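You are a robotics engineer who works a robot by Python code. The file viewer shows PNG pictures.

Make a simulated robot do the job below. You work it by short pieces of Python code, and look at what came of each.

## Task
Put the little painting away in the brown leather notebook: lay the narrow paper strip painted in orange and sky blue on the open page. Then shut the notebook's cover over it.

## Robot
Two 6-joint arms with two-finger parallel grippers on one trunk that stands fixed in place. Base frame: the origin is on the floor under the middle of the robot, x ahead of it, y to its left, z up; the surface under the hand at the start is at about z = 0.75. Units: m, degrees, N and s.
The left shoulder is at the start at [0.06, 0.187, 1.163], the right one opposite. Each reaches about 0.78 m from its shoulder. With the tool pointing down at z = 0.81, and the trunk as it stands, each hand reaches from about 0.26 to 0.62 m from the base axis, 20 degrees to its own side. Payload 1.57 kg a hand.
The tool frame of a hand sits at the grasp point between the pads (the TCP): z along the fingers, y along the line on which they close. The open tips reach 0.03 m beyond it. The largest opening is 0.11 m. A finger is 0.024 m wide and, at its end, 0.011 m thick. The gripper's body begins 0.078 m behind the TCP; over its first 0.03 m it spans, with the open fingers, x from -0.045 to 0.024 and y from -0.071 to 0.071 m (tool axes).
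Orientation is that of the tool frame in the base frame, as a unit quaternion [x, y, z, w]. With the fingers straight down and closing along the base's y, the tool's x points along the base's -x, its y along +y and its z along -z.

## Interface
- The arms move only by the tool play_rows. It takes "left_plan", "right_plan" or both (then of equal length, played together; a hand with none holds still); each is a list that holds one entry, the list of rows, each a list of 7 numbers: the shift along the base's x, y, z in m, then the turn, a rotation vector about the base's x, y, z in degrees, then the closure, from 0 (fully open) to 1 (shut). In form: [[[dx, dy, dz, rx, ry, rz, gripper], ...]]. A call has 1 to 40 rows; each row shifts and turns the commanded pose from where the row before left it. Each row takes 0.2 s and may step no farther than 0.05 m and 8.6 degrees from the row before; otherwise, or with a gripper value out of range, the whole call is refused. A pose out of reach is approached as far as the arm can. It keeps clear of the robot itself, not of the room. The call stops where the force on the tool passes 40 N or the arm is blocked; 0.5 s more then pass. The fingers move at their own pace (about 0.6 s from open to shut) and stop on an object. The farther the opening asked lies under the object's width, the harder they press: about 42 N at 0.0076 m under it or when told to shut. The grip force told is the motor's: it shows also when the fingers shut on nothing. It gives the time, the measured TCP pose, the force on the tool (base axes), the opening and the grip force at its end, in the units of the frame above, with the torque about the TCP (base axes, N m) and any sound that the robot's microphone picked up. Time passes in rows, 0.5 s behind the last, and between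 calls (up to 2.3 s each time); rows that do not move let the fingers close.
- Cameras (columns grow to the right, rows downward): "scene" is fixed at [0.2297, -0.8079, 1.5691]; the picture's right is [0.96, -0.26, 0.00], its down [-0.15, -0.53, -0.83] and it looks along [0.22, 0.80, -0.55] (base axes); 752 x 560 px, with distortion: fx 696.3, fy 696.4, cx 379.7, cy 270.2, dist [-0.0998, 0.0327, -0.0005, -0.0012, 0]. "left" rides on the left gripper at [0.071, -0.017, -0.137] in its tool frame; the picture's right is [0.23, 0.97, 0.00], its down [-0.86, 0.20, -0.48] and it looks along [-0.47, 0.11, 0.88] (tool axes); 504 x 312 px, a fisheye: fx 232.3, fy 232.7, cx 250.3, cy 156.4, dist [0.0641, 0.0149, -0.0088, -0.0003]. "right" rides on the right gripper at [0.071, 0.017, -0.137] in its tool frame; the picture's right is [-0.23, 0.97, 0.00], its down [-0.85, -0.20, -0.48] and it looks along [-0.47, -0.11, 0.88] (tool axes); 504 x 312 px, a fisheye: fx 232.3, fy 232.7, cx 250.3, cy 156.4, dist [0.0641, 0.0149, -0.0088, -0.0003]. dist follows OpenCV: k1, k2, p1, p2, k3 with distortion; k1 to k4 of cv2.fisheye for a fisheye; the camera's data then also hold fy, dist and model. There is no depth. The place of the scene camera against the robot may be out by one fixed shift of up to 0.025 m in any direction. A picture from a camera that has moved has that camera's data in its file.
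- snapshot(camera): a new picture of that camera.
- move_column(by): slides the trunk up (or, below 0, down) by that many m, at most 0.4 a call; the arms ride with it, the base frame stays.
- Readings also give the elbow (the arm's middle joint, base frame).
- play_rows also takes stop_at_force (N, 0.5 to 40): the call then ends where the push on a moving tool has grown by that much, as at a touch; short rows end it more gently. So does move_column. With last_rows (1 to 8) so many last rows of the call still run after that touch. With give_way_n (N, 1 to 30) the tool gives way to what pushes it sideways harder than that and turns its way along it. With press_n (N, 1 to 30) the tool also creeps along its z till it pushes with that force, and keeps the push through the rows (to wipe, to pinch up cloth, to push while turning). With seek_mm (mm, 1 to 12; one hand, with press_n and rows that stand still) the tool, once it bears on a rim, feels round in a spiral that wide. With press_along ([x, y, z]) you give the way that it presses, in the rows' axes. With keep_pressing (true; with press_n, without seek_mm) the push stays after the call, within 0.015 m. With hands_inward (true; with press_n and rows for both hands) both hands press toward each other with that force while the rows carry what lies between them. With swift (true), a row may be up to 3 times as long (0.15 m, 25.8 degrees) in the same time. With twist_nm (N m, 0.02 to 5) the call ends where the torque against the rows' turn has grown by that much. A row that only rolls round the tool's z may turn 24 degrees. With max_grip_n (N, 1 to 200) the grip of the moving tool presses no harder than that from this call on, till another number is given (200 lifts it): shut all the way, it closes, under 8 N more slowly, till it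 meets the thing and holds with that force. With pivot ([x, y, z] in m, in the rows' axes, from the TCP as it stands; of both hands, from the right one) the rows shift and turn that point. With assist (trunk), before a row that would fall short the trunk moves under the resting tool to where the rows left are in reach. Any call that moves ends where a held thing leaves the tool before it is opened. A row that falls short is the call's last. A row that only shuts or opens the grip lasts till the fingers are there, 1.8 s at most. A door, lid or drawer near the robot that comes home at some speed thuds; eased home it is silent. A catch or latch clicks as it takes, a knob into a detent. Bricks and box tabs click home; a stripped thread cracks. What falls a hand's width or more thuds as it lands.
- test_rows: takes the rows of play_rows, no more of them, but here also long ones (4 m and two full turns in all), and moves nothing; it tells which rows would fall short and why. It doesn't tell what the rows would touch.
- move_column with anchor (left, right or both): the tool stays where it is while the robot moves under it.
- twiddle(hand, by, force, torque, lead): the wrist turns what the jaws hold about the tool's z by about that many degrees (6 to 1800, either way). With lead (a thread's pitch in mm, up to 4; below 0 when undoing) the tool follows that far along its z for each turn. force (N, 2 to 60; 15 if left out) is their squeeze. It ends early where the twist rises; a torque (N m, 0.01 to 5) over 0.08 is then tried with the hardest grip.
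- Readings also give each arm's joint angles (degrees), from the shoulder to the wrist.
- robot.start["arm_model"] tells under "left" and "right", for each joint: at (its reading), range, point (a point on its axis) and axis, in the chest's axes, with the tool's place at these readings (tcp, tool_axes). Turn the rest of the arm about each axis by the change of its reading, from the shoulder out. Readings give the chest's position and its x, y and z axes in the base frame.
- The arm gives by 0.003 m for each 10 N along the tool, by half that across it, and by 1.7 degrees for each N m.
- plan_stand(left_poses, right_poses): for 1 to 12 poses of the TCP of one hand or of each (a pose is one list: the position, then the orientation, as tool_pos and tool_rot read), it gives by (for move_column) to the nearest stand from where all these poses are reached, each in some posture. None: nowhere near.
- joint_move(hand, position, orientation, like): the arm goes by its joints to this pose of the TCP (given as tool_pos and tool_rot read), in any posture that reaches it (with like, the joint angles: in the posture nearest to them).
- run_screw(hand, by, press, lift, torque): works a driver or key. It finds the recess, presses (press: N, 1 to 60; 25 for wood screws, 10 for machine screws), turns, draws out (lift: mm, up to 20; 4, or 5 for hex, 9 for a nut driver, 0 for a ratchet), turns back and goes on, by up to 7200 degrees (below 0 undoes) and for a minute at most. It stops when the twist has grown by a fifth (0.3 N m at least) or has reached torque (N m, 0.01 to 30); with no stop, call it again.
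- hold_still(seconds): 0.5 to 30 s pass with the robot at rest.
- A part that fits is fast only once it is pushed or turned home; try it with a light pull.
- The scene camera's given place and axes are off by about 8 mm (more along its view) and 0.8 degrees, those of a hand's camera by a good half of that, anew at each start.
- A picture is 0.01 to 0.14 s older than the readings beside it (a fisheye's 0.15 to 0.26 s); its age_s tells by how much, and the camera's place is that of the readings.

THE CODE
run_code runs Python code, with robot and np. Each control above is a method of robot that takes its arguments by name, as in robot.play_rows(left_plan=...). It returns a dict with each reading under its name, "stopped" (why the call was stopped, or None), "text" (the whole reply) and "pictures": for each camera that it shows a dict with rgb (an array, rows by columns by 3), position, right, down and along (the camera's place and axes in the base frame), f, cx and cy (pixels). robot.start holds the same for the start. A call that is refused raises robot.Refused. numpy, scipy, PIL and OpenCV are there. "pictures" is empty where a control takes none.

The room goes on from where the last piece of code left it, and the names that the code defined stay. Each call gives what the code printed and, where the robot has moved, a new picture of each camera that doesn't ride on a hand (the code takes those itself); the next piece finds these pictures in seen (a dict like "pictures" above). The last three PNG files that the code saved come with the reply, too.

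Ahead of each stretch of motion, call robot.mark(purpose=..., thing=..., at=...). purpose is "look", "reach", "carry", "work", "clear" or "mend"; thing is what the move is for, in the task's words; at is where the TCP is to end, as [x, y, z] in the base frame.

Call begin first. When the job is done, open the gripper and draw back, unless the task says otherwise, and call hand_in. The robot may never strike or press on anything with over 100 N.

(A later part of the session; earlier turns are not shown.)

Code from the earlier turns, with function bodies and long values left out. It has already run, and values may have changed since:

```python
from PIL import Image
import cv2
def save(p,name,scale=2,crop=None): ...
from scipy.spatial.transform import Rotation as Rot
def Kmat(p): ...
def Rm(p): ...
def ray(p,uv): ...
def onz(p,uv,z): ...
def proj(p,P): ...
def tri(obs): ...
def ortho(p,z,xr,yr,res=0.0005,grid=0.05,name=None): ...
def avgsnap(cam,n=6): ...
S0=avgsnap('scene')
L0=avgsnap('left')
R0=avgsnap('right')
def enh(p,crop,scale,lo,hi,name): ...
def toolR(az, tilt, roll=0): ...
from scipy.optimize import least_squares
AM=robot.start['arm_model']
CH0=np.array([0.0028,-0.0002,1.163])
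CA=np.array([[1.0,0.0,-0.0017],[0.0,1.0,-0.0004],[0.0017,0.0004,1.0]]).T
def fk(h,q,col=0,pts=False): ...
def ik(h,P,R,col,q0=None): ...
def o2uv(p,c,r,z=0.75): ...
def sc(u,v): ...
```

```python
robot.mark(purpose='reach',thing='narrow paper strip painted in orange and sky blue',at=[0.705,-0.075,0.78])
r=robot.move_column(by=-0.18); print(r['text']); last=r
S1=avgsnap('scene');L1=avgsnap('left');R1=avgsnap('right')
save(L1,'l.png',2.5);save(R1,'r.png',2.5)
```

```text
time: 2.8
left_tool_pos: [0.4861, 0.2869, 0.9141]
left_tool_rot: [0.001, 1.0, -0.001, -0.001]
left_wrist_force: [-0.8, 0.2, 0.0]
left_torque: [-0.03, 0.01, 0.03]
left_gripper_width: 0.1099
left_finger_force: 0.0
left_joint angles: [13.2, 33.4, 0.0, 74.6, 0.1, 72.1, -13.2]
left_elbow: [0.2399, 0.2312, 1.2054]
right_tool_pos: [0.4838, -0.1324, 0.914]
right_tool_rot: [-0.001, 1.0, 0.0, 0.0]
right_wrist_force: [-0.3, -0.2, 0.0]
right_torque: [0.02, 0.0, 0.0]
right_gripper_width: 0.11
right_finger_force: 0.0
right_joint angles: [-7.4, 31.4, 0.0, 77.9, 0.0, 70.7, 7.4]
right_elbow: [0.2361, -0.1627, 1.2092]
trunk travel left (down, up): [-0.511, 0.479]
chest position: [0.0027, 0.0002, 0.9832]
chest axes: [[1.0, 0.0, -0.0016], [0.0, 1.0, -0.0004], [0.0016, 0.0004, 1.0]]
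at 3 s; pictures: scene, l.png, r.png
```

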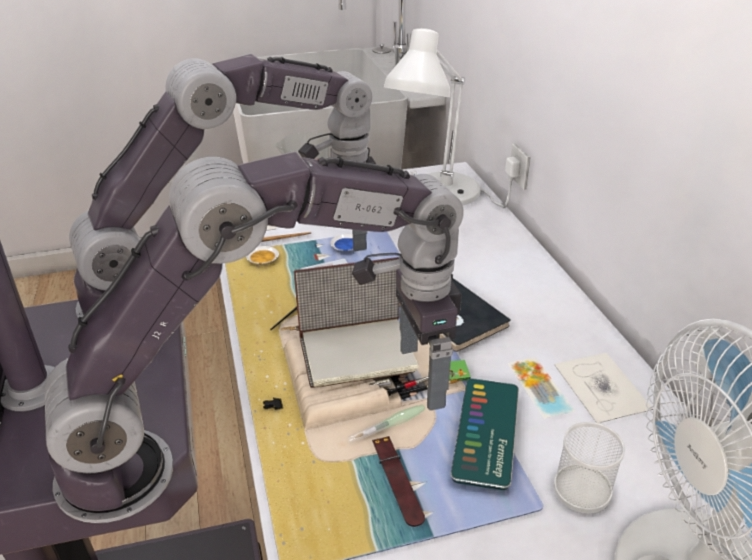

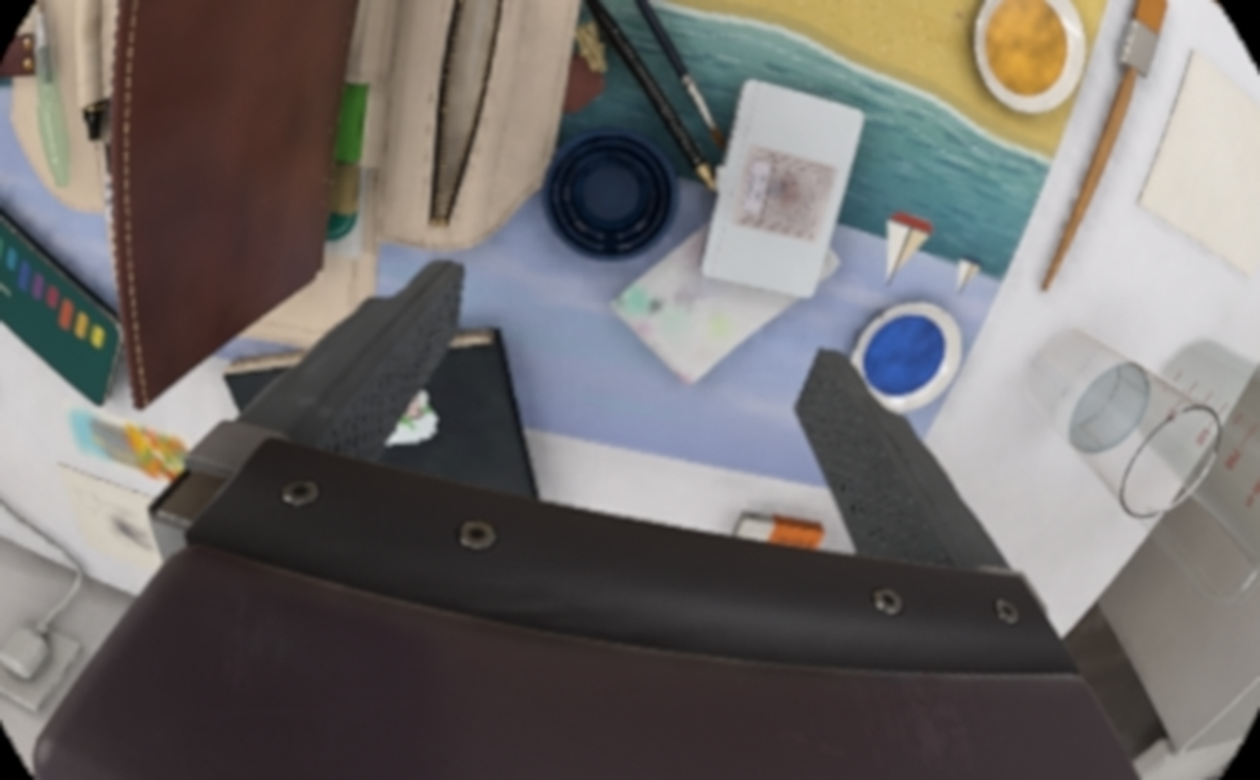

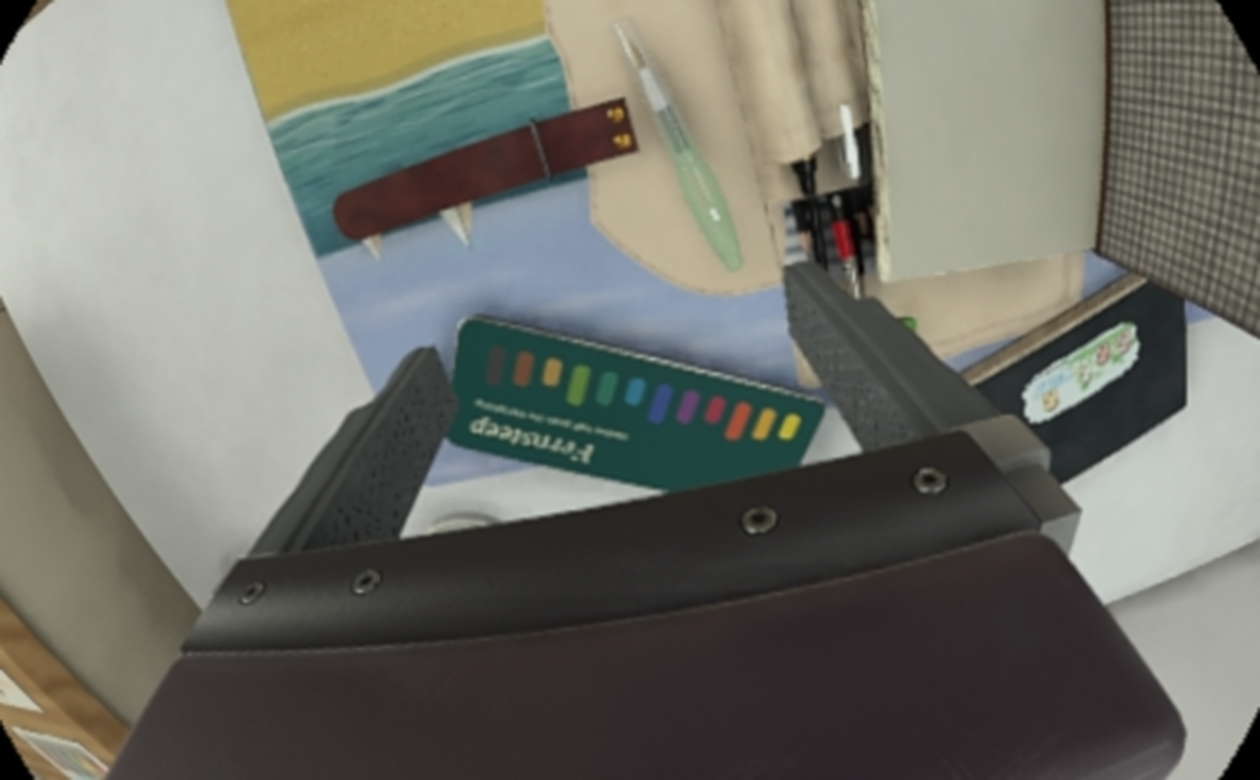

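```python
from scipy.spatial.transform import Slerp
from scipy.interpolate import PchipInterpolator
CMD={h:[np.array(last[h+'_tool_pos']),Rot.from_quat(last[h+'_tool_rot']),0.0] for h in ('left','right')}
def rows_from(h,poses):
    p,R,g=CMD[h]; rows=[]
    for P,Q,G in poses:
        rows.append([*map(float,np.array(P)-p),*map(float,(Q*R.inv()).as_rotvec(degrees=True)),float(np.clip(G,0,1))]); p,R=np.array(P),Q
    return rows
def line(h,P,Q=None,G=None,n=None,start=None,ease=True):
    p,R,g=start or CMD[h]; P=np.array(P,float); Q=R if Q is None else Q; G=g if G is None else G
    ang=np.degrees((Q*R.inv()).magnitude()); d=np.linalg.norm(P-p)
    if n is None: n=max(2,int(np.ceil(1.5*max(d/0.04,ang/7.5))))
    s=np.arange(1,n+1)/n
    if ease: s=s*s*(3-2*s)
    rv=(Q*R.inv()).as_rotvec()
    return [(p+(P-p)*t,Rot.from_rotvec(rv*t)*R,g+(G-g)*t) for t in s]
def play(h,poses,test=False,**kw):
    global last
    rows=rows_from(h,poses)
    if test:
        r=robot.test_rows(**{h+'_plan':[rows]}); print(r['text']); return r
    r=robot.play_rows(**{h+'_plan':[rows]},**kw); last=r
    if r['stopped'] or kw.get('press_n') or kw.get('give_way_n'): CMD[h]=[np.array(r[h+'_tool_pos']),Rot.from_quat(r[h+'_tool_rot']),poses[-1][2]]
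    else: CMD[h]=[np.array(poses[-1][0]),poses[-1][1],poses[-1][2]]
    o='left' if h=='right' else 'right'
    print('\n'.join(l for l in r['text'].split('\n') if not l.startswith((o,'chest','trunk')))); return r
Rg=toolR(0,35)
ps=line('right',[0.665,-0.078,0.835],Rg,0.0)
play('right',ps+line('right',[0.706,-0.078,0.77],Rg,start=ps[-1]),test=True)
r=play('right',ps)
R2=avgsnap('right');S2=avgsnap('scene')
save(R2,'r.png',2.5); save(R2,'r2.png',7,(150,80,350,210))
```

```text
every row is in reach
time: 5.4
right_tool_pos: [0.664, -0.0788, 0.837]
right_tool_rot: [0.002, 0.954, 0.001, 0.3]
right_wrist_force: [1.0, -0.5, -0.8]
right_torque: [0.02, 0.02, -0.02]
right_gripper_width: 0.11
right_finger_force: 0.1
right_joint angles: [-13.3, 50.9, 0.0, 70.2, -17.8, 25.8, 27.3]
right_elbow: [0.2944, -0.1312, 1.1383]
right joints allow a turn about the tool's z of: [140.0, -200.0]
at 5 s; pictures: scene, r.png, r2.png
```

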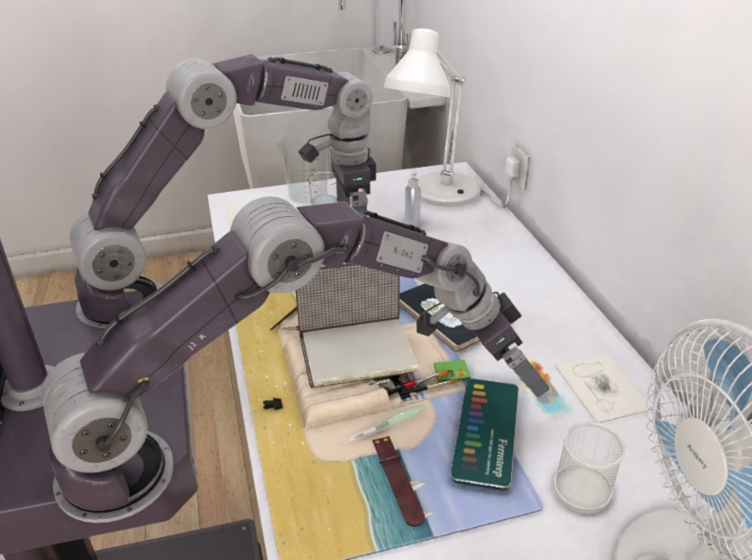

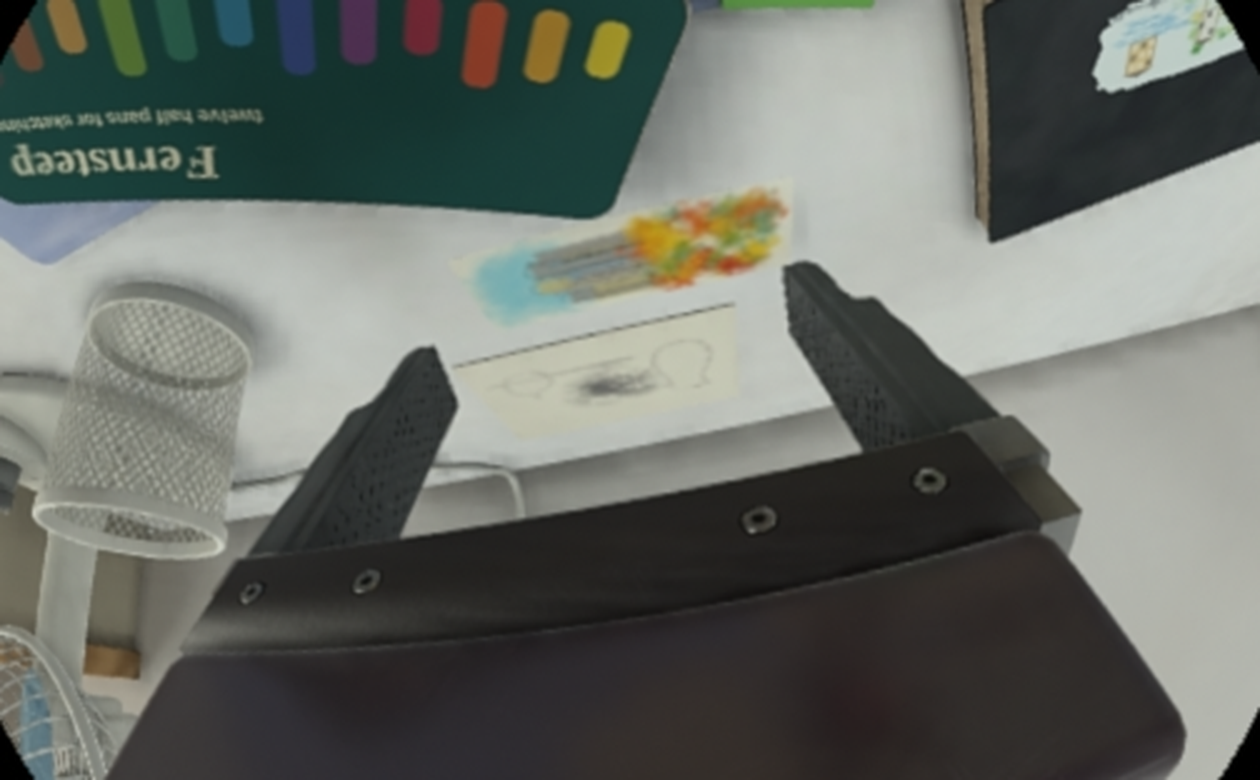

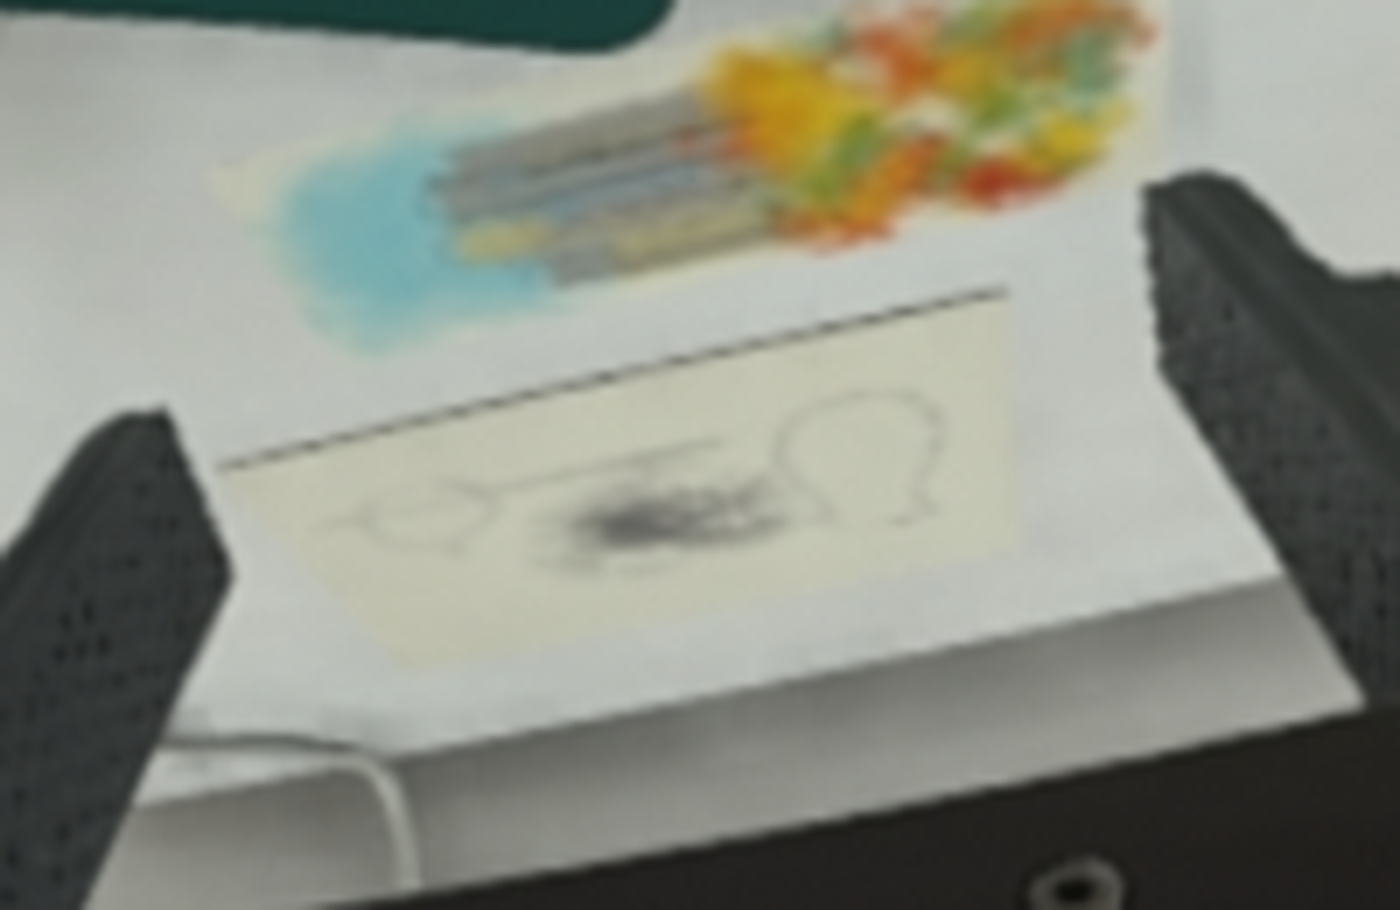

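```python
R2=avgsnap('right',16)
ims=[]
for p in (R2,R0,L1):
    ims.append(ortho(p,0.74,(0.66,0.79),(-0.20,0.04),0.0002,grid=0.02))
Image.fromarray(np.vstack(ims[:2])).save('o.png')
a=ims[0].astype(float); b=np.clip((a-165)/(215-165),0,1)*255
Image.fromarray(np.vstack([b.astype(np.uint8),ims[2]])).save('o2.png')
enh(R2,(165,55,335,155),8,165,215,'r.png')
```

```text
at 5 s; pictures: o.png, o2.png, r.png
```

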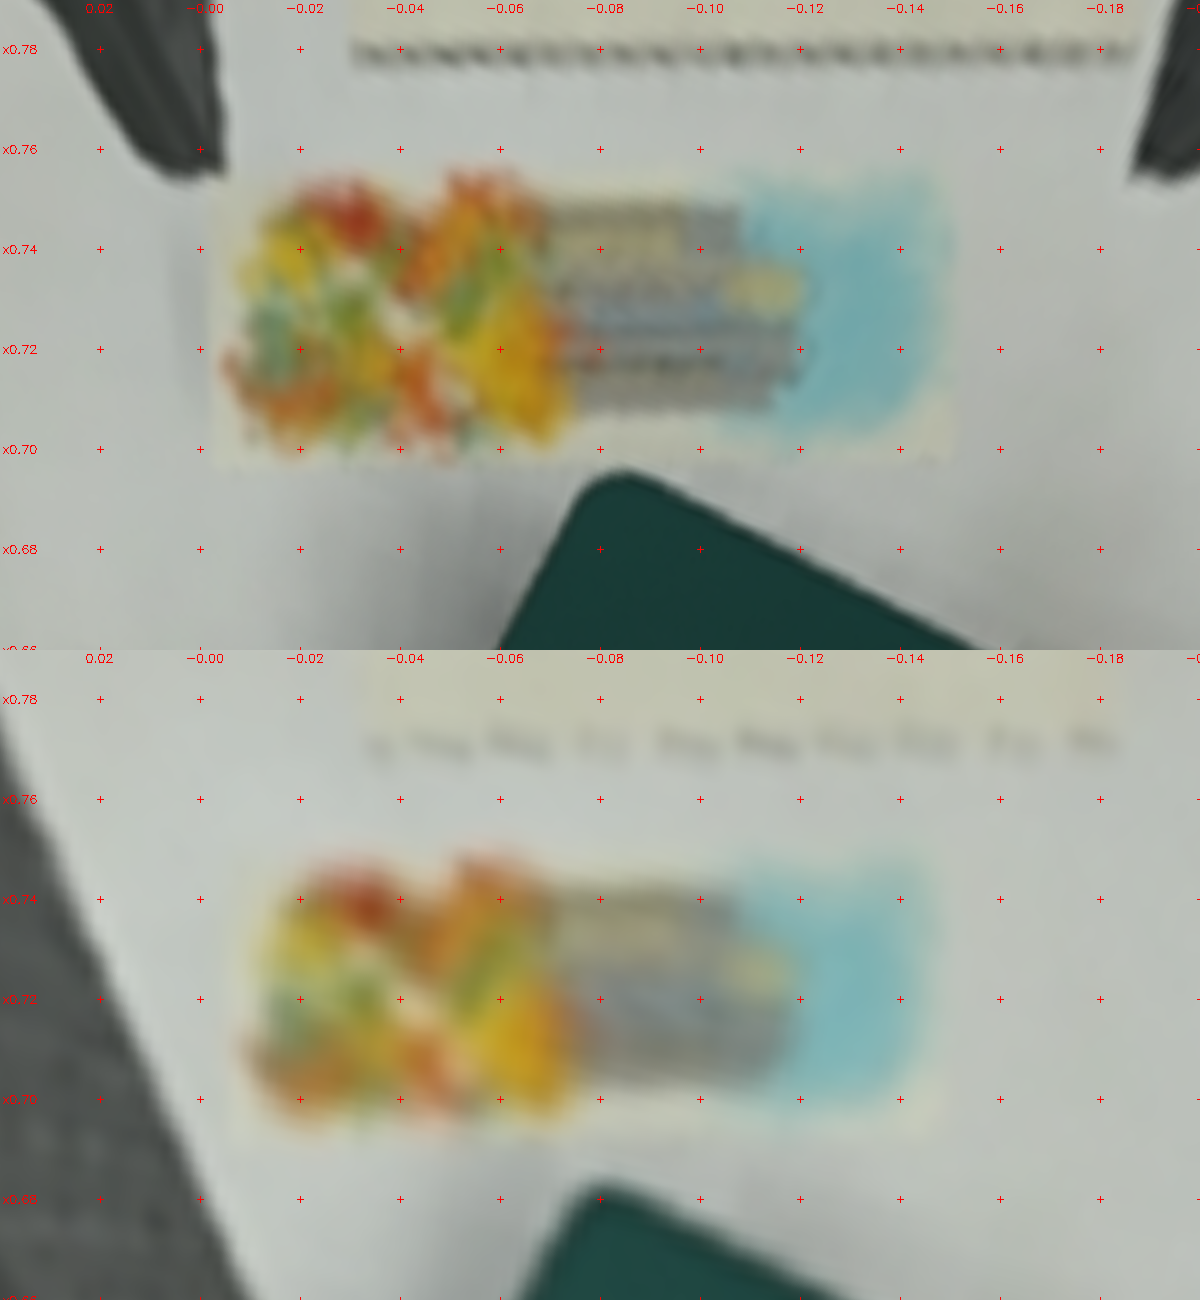

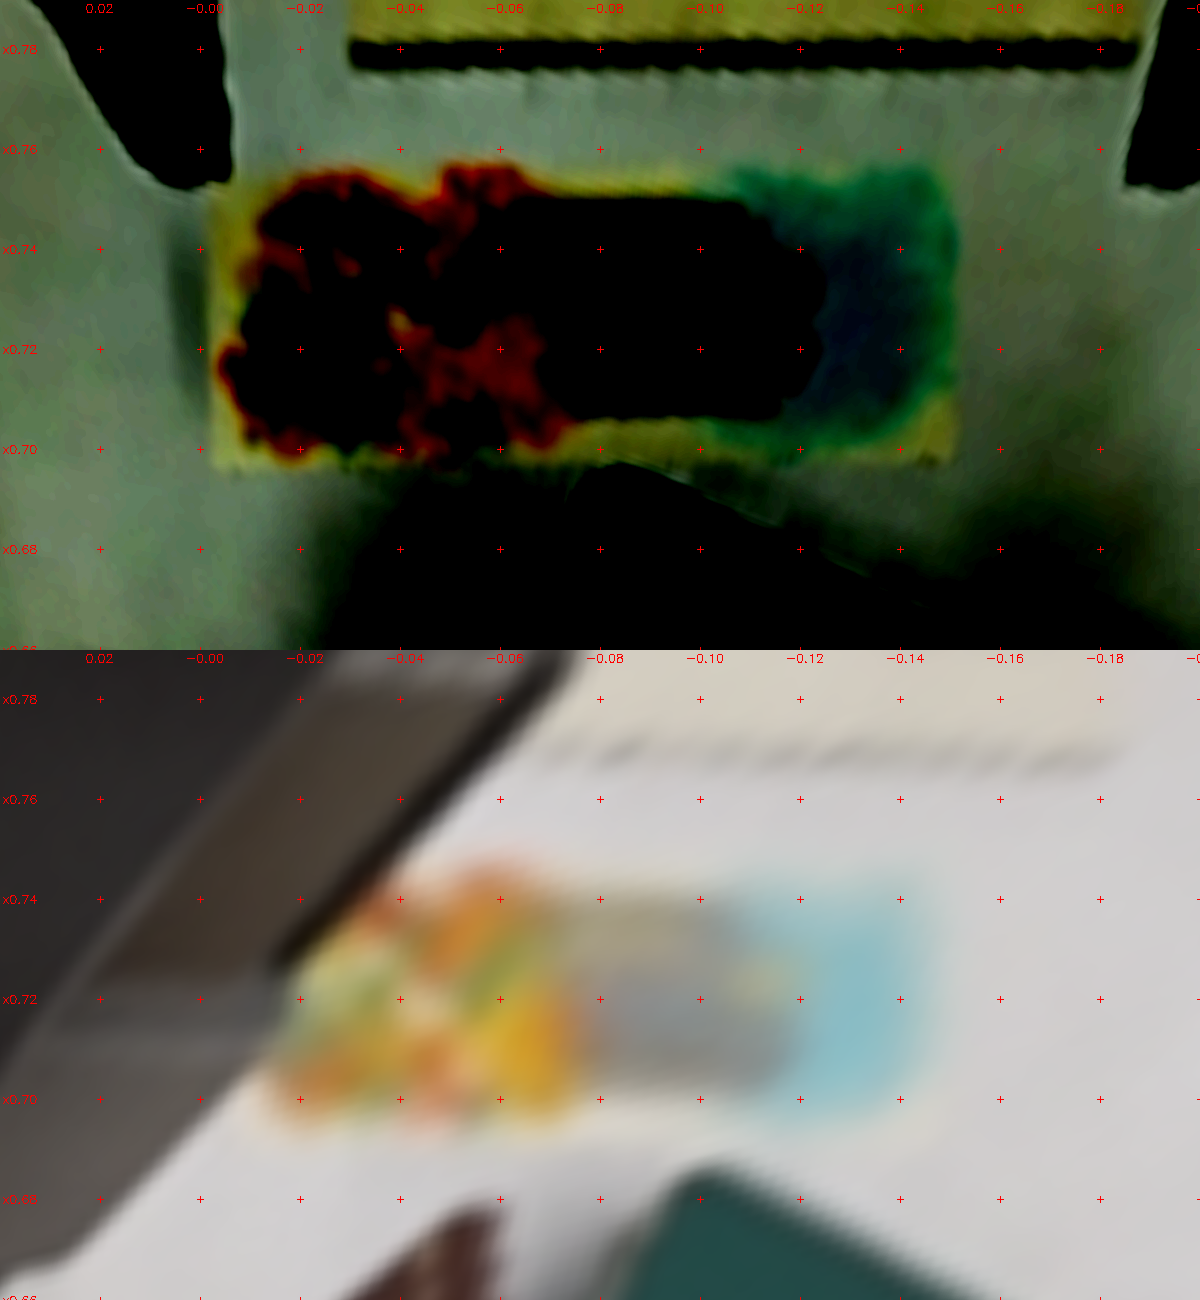

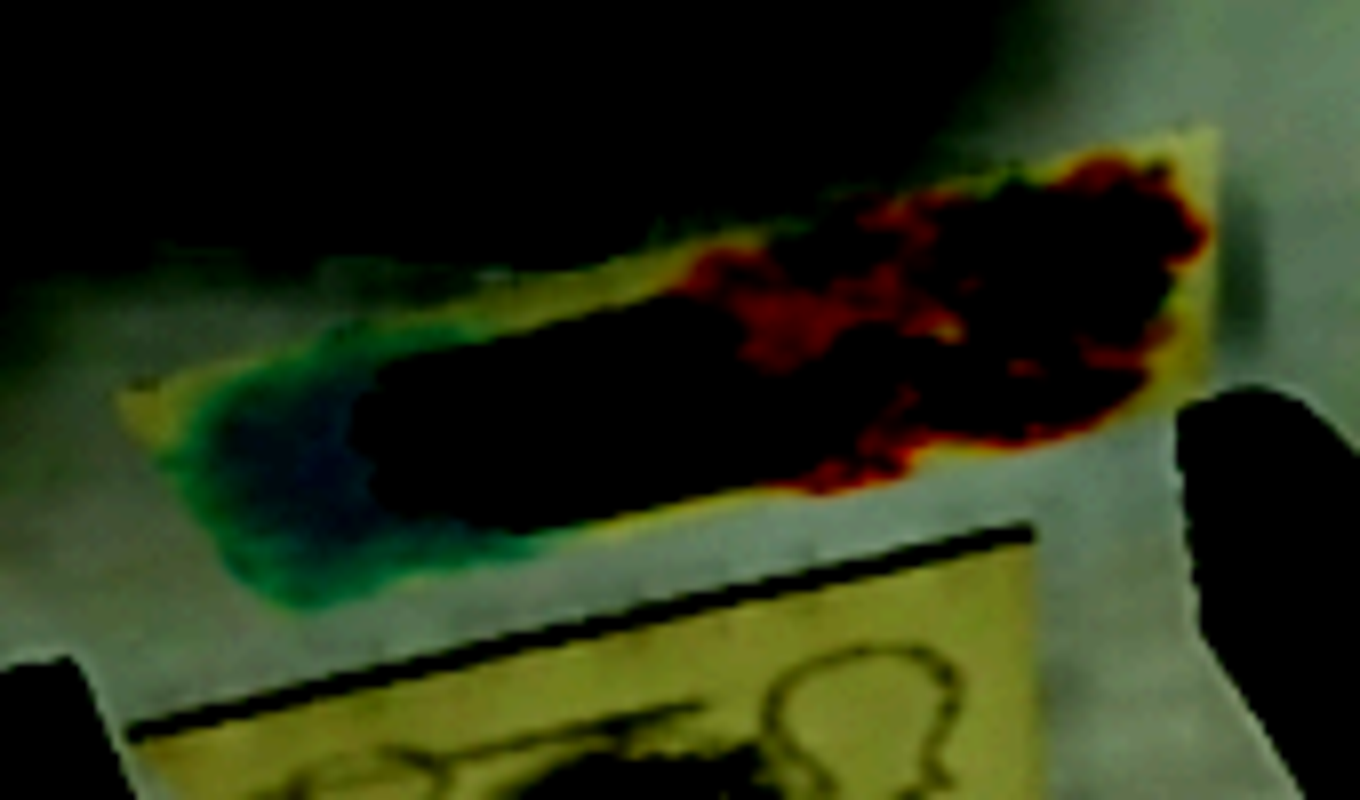

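```python
views={'R0':R0,'R1':R1,'R2':R2,'L0':L0,'L1':L1,'S0':S0}
def feats(p,z=0.757,xr=(0.25,0.9),yr=(-0.36,0.62),res=0.0008):
    im=ortho(p,z,xr,yr,res,grid=None); g=cv2.cvtColor(im,cv2.COLOR_RGB2GRAY)
    g=cv2.GaussianBlur(g,(0,0),1.0)
    kp,de=cv2.SIFT_create(contrastThreshold=0.015).detectAndCompute(g,None)
    P=np.array([[xr[1]-k.pt[1]*res,yr[1]-k.pt[0]*res,z] for k in kp]); sz=np.array([k.size for k in kp])
    ok=sz<20
    return P[ok],proj(p,P[ok]),de[ok]
F={k:feats(p) for k,p in views.items()}
import itertools
M=[]
def match(a,b):
    out=[]
    for m,n in cv2.BFMatcher().knnMatch(F[a][2],F[b][2],k=2):
        if m.distance<0.7*n.distance and np.linalg.norm(F[a][0][m.queryIdx]-F[b][0][m.trainIdx])<(0.07 if 'S' in a+b else 0.025):
            out.append((F[a][1][m.queryIdx],F[b][1][m.trainIdx]))
    return out
for a,b in itertools.combinations(views,2):
    o=match(a,b); print(a,b,len(o),end='; ')
    if o: M.append((a,b,np.array([x[0] for x in o]),np.array([x[1] for x in o])))
def corr(p,c):
    R=Rm(p); q=dict(p); R2_=R@Rot.from_rotvec(c[:3]).as_matrix()
    q['position']=p['position']+R@c[3:]; q['right'],q['down'],q['along']=R2_.T; return q
T2=(np.array(last['right_tool_pos']),Rot.from_quat(last['right_tool_rot']))
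tipsT=np.array([[0.012,-0.055,0.03],[-0.012,-0.055,0.03],[0.012,0.055,0.03],[-0.012,0.055,0.03]])
tipsUV=np.array([[173.1,137.4],[183.0,162.0],[312.9,106.4],[315.3,132.4]])
print('\n',proj(R2,T2[0]+T2[1].apply(tipsT)))
def res(x,ret=False):
    C={'R':x[:6],'L':x[6:12],'S':x[12:18]}; V={k:corr(p,C[k[0]]) for k,p in views.items()}; out=[];pts=[]
    for a,b,ua,ub in M:
        da,db=ray(V[a],ua),ray(V[b],ub); oa,ob=V[a]['position'],V[b]['position']; n=np.cross(da,db); nn=np.linalg.norm(n,axis=1)
        ta=np.einsum('ij,ij->i',np.cross(ob-oa,db),n)/nn**2; tb=np.einsum('ij,ij->i',np.cross(ob-oa,da),n)/nn**2
        d=(n@(ob-oa))/nn; out.append(d/np.hypot(ta/V[a]['f'],tb/V[b]['f'])/0.4); pts.append(oa+da*ta[:,None])
    if ret: return out,pts
    out.append(((proj(V['R2'],T2[0]+T2[1].apply(tipsT))-tipsUV)/1.5).ravel())
    out.append(x/np.r_[[0.006]*3,[0.003]*3,[0.006]*3,[0.003]*3,[0.012]*3,[0.018]*3])
    return np.concatenate(out)
s=least_squares(res,np.zeros(18),loss='soft_l1',x_scale=0.005); X=s.x
print(np.round(X.reshape(3,6),4)); o,pts=res(X,True)
for (a,b,_,_),e,P in zip(M,o,pts): print(a,b,np.median(np.abs(e)).round(2),np.percentile(P[:,2],[10,30,50,70,90]).round(4))
CAL={'R':X[:6],'L':X[6:12],'S':X[12:]}
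print(proj(corr(R2,CAL['R']),T2[0]+T2[1].apply(tipsT)))
```

```text
R0 R1 87; R0 R2 14; R0 L0 33; R0 L1 15; R0 S0 88; R1 R2 16; R1 L0 20; R1 L1 5; R1 S0 82; R2 L0 7; R2 L1 1; R2 S0 39; L0 L1 68; L0 S0 26; L1 S0 14; 
 [[179.84040542 140.01102154]
 [189.79433537 164.98599137]
 [316.25495134 110.12923553]
 [319.44463058 138.25104254]]
[[-0.0088  0.012   0.0106  0.0018  0.0004  0.0061]
 [-0.0039 -0.0084 -0.0077 -0.0017  0.0058  0.01  ]
 [ 0.0124  0.0104  0.0031  0.0035  0.0371 -0.0028]]
R0 R1 0.37 [0.7432 0.7599 0.7636 0.7662 0.7696]
R0 R2 0.65 [0.7485 0.7497 0.7507 0.765  0.7658]
R0 L0 0.53 [0.7489 0.7537 0.7603 0.7621 0.7632]
R0 L1 0.24 [0.7488 0.756  0.7606 0.7621 0.7628]
R0 S0 0.35 [0.7499 0.7525 0.7634 0.7648 0.7677]
R1 R2 0.38 [0.7635 0.765  0.7659 0.7668 0.7683]
R1 L0 0.49 [0.7487 0.7523 0.7606 0.763  0.7653]
R1 L1 0.3 [0.7566 0.7627 0.7629 0.7631 0.7632]
R1 S0 0.22 [0.7468 0.7517 0.7635 0.7648 0.7679]
R2 L0 0.68 [0.72   0.7447 0.7611 0.7995 0.8395]
R2 L1 0.57 [0.7496 0.7496 0.7496 0.7496 0.7496]
R2 S0 0.32 [0.7497 0.7501 0.7506 0.7635 0.7646]
L0 L1 0.3 [0.7435 0.7485 0.7523 0.7611 0.7635]
L0 S0 0.5 [0.7499 0.7516 0.7526 0.7626 0.7638]
L1 S0 0.44 [0.7507 0.7522 0.7528 0.7542 0.7633]
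[[172.32777395 137.77647539]
 [183.08184324 163.45608434]
 [312.89861728 105.29243754]
 [316.4752135  134.41969556]]
at 5 s; pictures: none, as the robot has not moved
```

```python
cR=lambda p:corr(p,CAL['R']); cL=lambda p:corr(p,CAL['L']); cS=lambda p:corr(p,CAL['S'])
a=ortho(cS(S0),0.75,(0.56,0.82),(-0.18,0.14),0.0003,grid=0.02,name='o.png')
b=ortho(cR(R2),0.75,(0.56,0.82),(-0.18,0.14),0.0003,grid=0.02,name='o2.png')
# chroma picture shows the paper's outline
def chroma(p):
    q=dict(p); a=p['rgb'].astype(float); d=np.abs((a[...,0]+a[...,1])/2-a[...,2]-OFF)+np.abs(a[...,0]-a[...,1]-OFF2)
    q['rgb']=np.repeat(np.clip(d*12,0,255).astype(np.uint8)[...,None],3,2); return q
out=[]
for p in (cS(S0),cR(R2)):
    u,v=proj(p,[0.72,0.03,0.75])[0].astype(int); c=p['rgb'][v-2:v+3,u-2:u+3].reshape(-1,3).mean(0); OFF=(c[0]+c[1])/2-c[2];OFF2=c[0]-c[1]
    out.append(ortho(chroma(p),0.75,(0.67,0.755),(-0.16,0.01),0.00015,grid=0.02))
Image.fromarray(np.vstack(out)).save('c.png')
```

```text
at 5 s; pictures: o.png, o2.png, c.png
```

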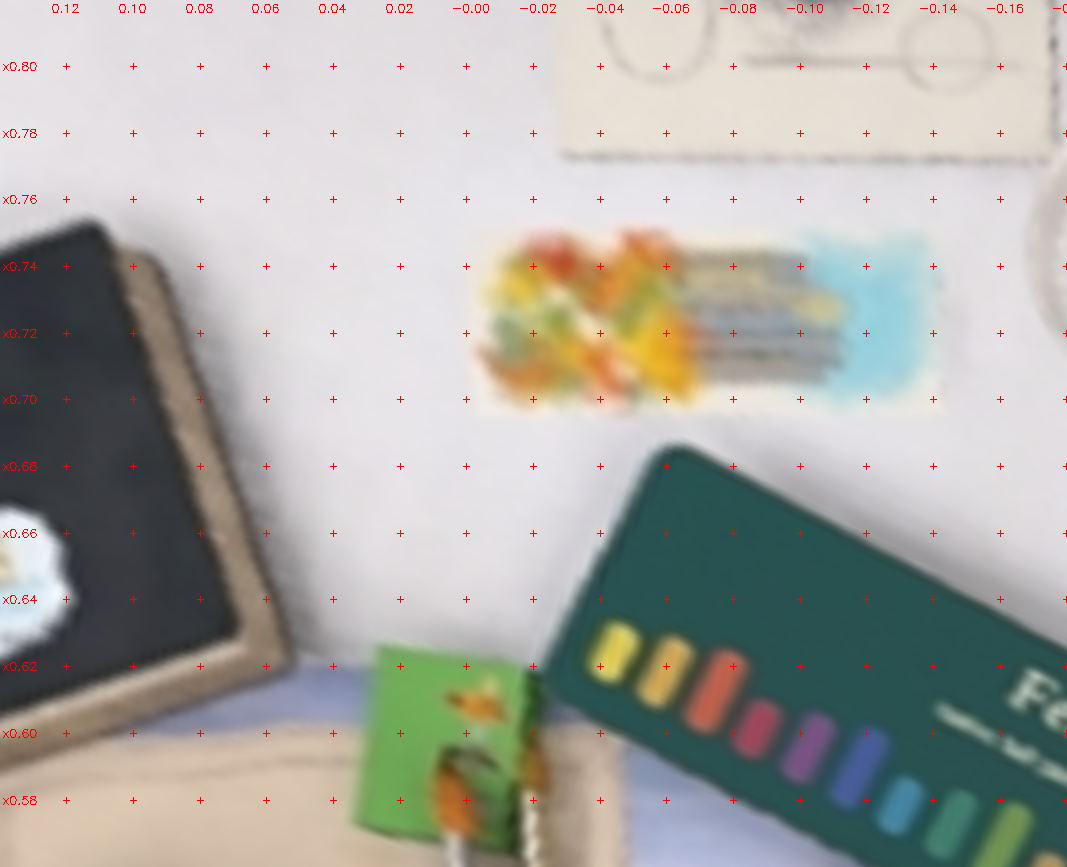

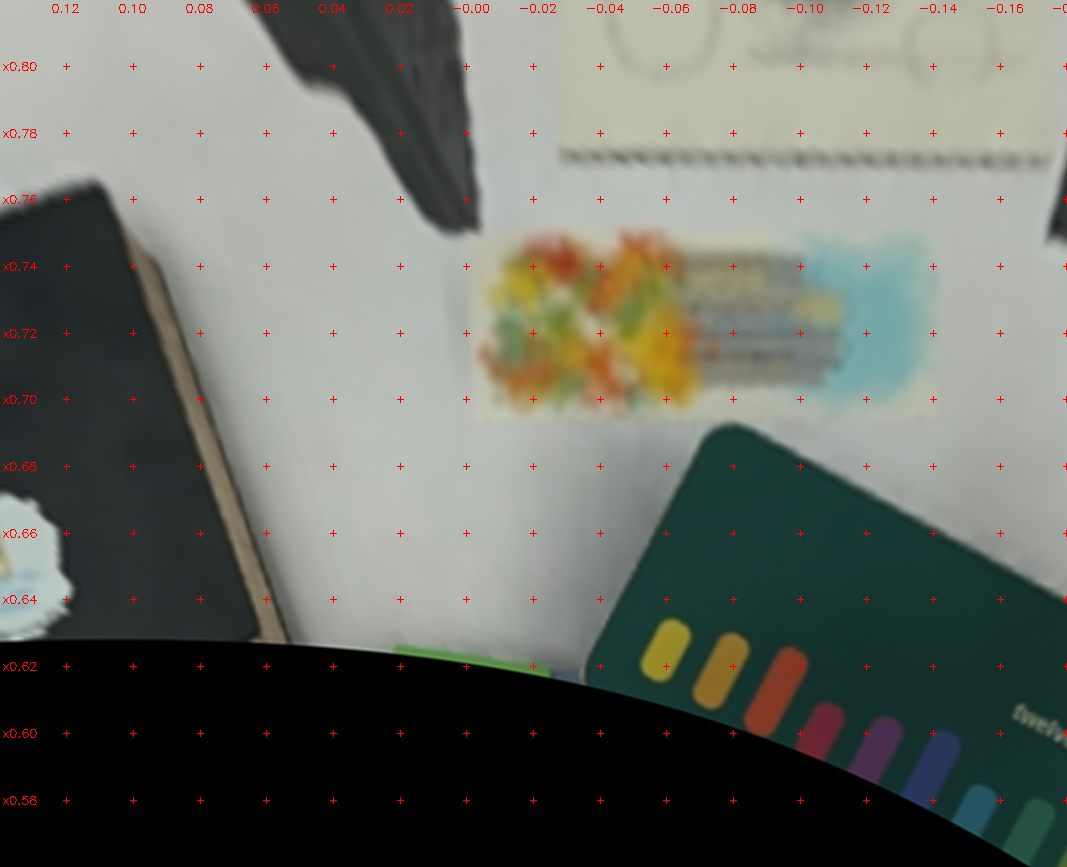

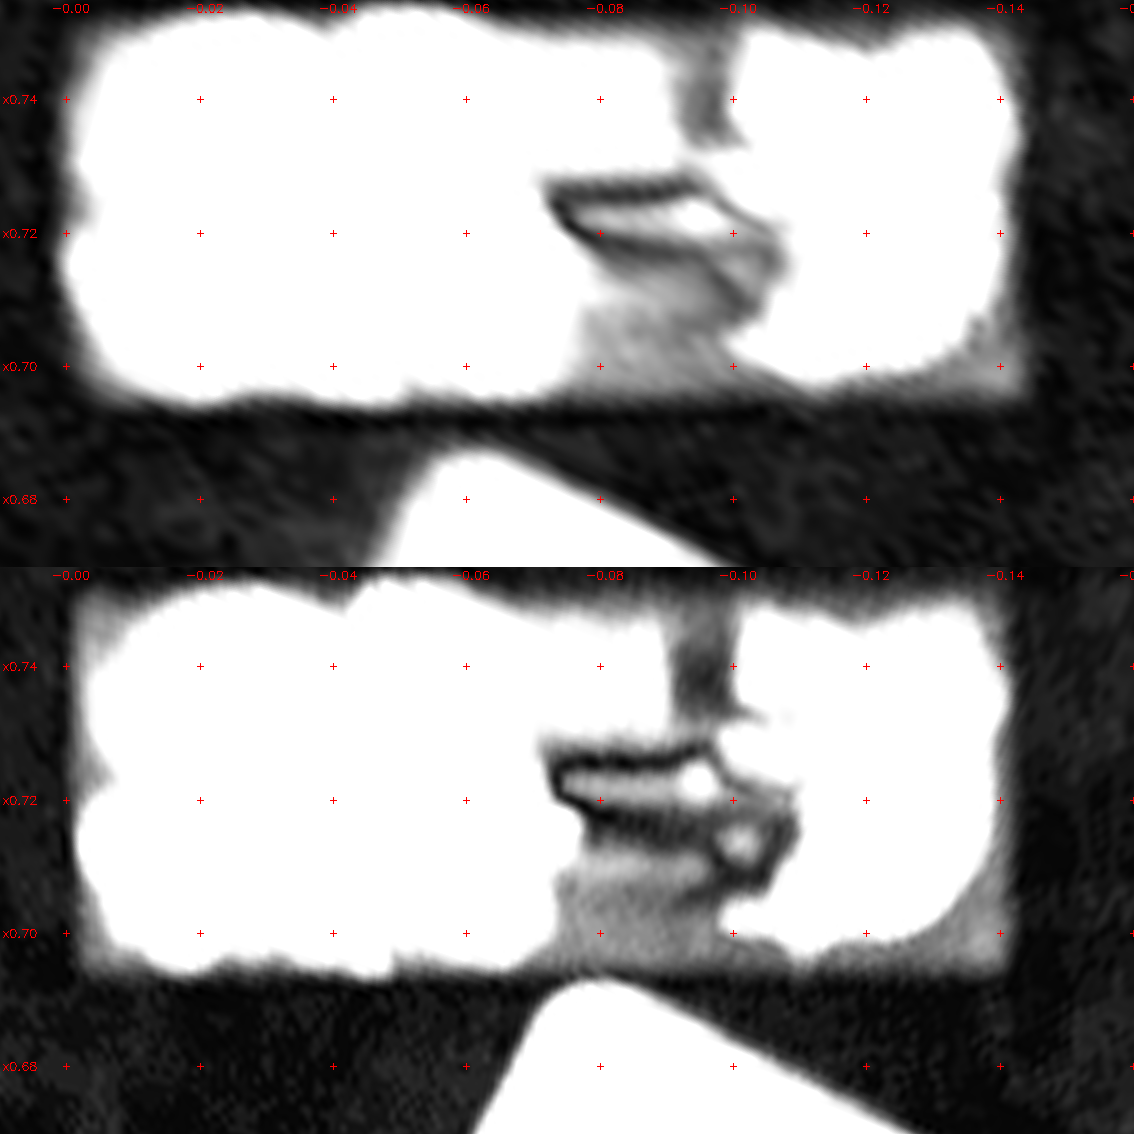

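```python
TIP=np.array([0.012,0,0.03])
Pg=np.array([0.7225,-0.0715,0.75])-Rg.apply(TIP); print(Pg)
g=1-0.102/0.11
robot.mark(purpose='reach',thing='narrow paper strip painted in orange and sky blue',at=list(map(float,Pg)))
ps=line('right',Pg+[0.0005,0.0005,0.007],Rg,g,n=5)
t=play('right',ps+line('right',Pg+[0.003,0,-0.006],start=ps[-1]),test=True)
if 'every row' in t['text']:
    r=play('right',ps)
    R3=avgsnap('right'); save(R3,'r.png',2.5)
    T=(np.array(r['right_tool_pos']),Rot.from_quat(r['right_tool_rot']))
    print(T[0]+T[1].apply([[0.012,-0.051,0.03],[0.012,0.051,0.03]]))
    ortho(cR(R3),0.75,(0.66,0.79),(-0.17,0.03),0.0002,grid=0.02,name='o.png')
```

```text
[ 0.71512253 -0.0715      0.78145748]
every row is in reach
time: 6.9
right_tool_pos: [0.7142, -0.0702, 0.7893]
right_tool_rot: [0.003, 0.954, 0.001, 0.3]
right_wrist_force: [-0.3, 0.0, 0.0]
right_torque: [-0.05, -0.03, -0.02]
right_gripper_width: 0.1019
right_finger_force: 0.1
right_joint angles: [-12.8, 70.0, 0.0, 41.3, -12.7, 35.0, 21.3]
right_elbow: [0.3295, -0.1246, 1.0483]
right joints allow a turn about the tool's z of: [150.0, -190.0]
[[ 0.72126867 -0.12111986  0.75764243]
 [ 0.72179125 -0.0191219   0.7580206 ]]
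at 7 s; pictures: scene, r.png, o.png
```

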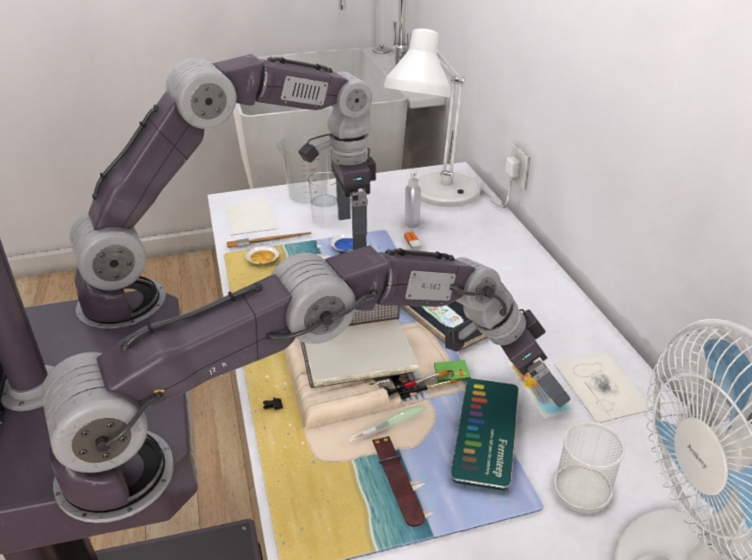

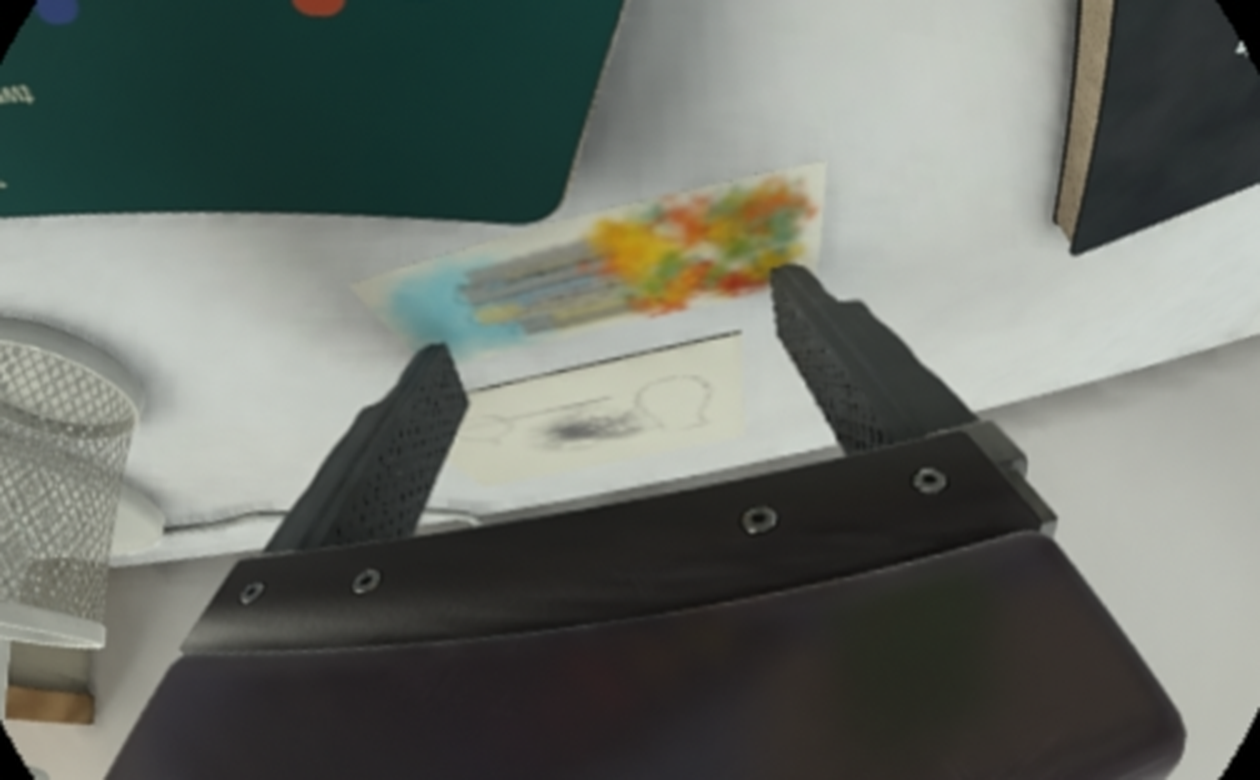

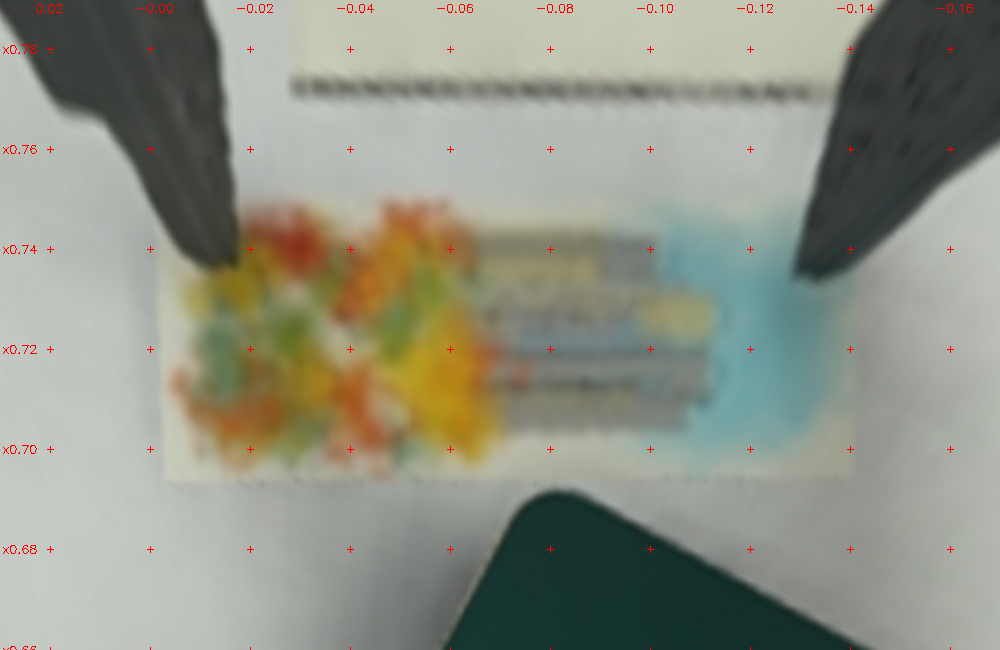

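```python
def tips(r,h='right'):
    w=r[h+'_gripper_width']/2
    return (np.array(r[h+'_tool_pos'])+Rot.from_quat(r[h+'_tool_rot']).apply([[0.012,-w,0.03],[0.012,w,0.03]])).round(4)
ps=line('right',CMD['right'][0]+[0,-0.0005,-0.013],n=6,ease=False)
r=play('right',ps,stop_at_force=3); print(tips(r))
R4=avgsnap('right'); save(R4,'r.png',5,(120,40,370,190))
```

```text
time: 8.6
right_tool_pos: [0.7154, -0.0718, 0.7828]
right_tool_rot: [0.003, 0.954, 0.0, 0.3]
right_wrist_force: [-0.3, -0.4, 1.0]
right_torque: [-0.07, 0.01, 0.04]
right_gripper_width: 0.1019
right_finger_force: 0.0
right_joint angles: [-12.7, 71.1, 0.0, 40.6, -12.9, 34.5, 21.5]
right_elbow: [0.3344, -0.1272, 1.046]
right joints allow a turn about the tool's z of: [150.0, -190.0]
stopped in row 6 (right hand): the force on the tool changed by as much as was asked; the commanded pose now lies on the row's line, as far along as the tool got
[[ 0.7224 -0.1227  0.7512]
 [ 0.723  -0.0208  0.7514]]
at 9 s; pictures: scene, r.png
```

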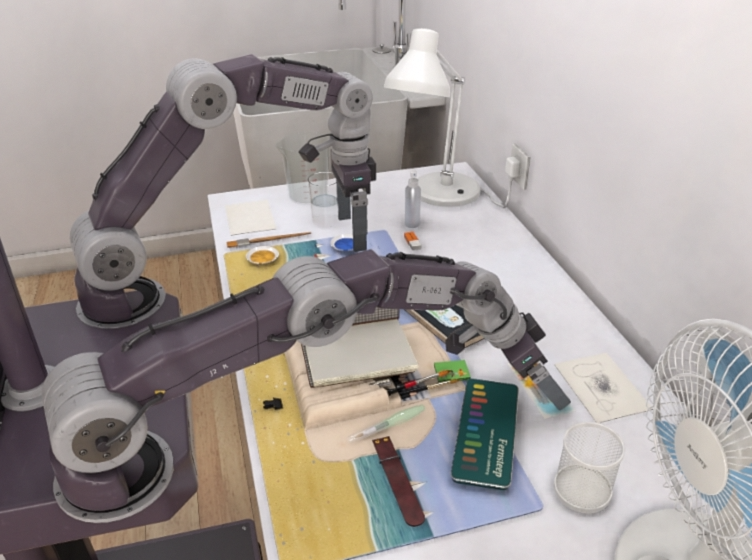

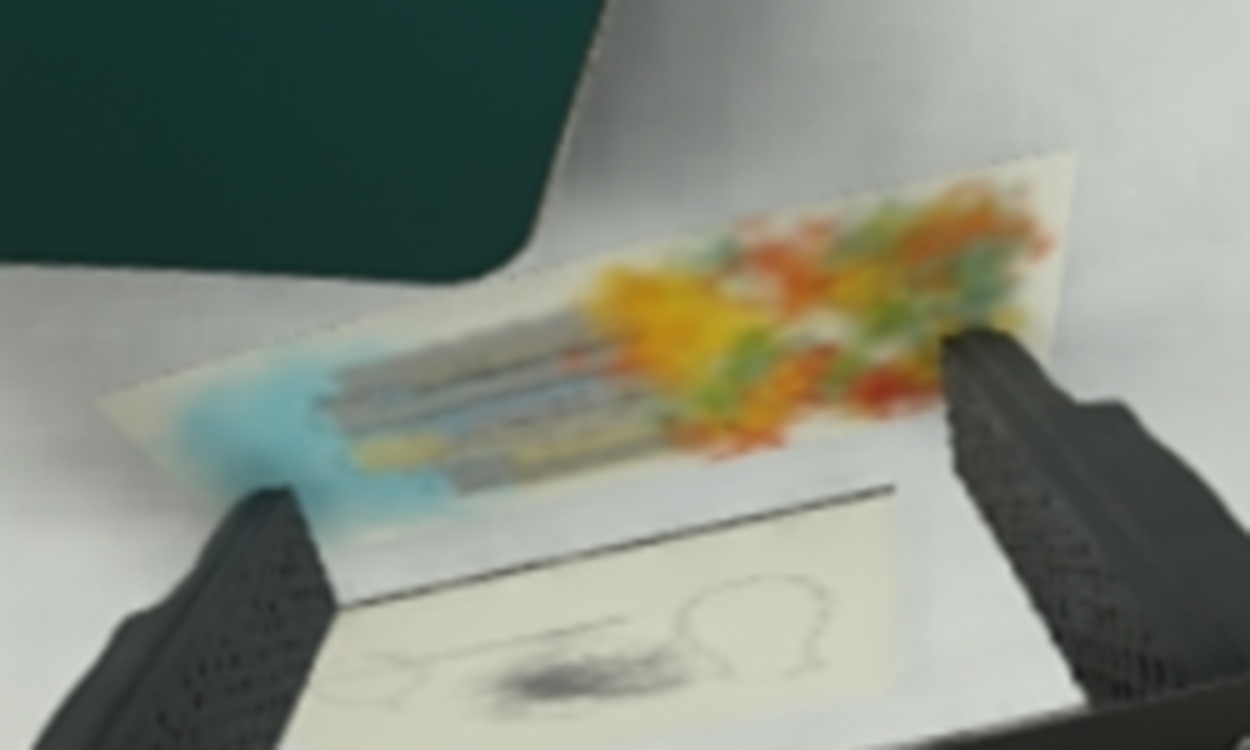

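```python
robot.mark(purpose='work',thing='narrow paper strip painted in orange and sky blue',at=list(map(float,Pg)))
P,Q,g0=CMD['right']; G=lambda w:1-w/0.11
ps=[(P,Q,g0)]*4+[(P,Q,G(0.096)),(P,Q,G(0.090)),(P,Q,G(0.090)),(P,Q,G(0.090))]
r=play('right',ps,press_n=8,press_along=[0,0,-1],keep_pressing=True); print(tips(r))
R5=avgsnap('right'); save(R5,'r.png',5,(120,40,370,190))
S5=avgsnap('scene'); save(S5,'s.png',8,(480,330,620,440))
```

```text
time: 10.8
right_tool_pos: [0.7154, -0.0723, 0.7825]
right_tool_rot: [0.002, 0.953, 0.0, 0.303]
right_wrist_force: [-0.8, -0.8, 9.3]
right_mean force: [-0.25, 0.16, 7.48]
right_still pressing with: 8
right_torque: [-0.13, -0.08, 0.01]
right_gripper_width: 0.0891
right_finger_force: 1.1
right_joint angles: [-12.7, 71.3, 0.0, 40.4, -13.1, 34.4, 21.6]
right_elbow: [0.3319, -0.1245, 1.046]
right joints allow a turn about the tool's z of: [150.0, -190.0]
[[ 0.7228 -0.1168  0.751 ]
 [ 0.7231 -0.0277  0.7511]]
at 11 s; pictures: scene, r.png, s.png
```

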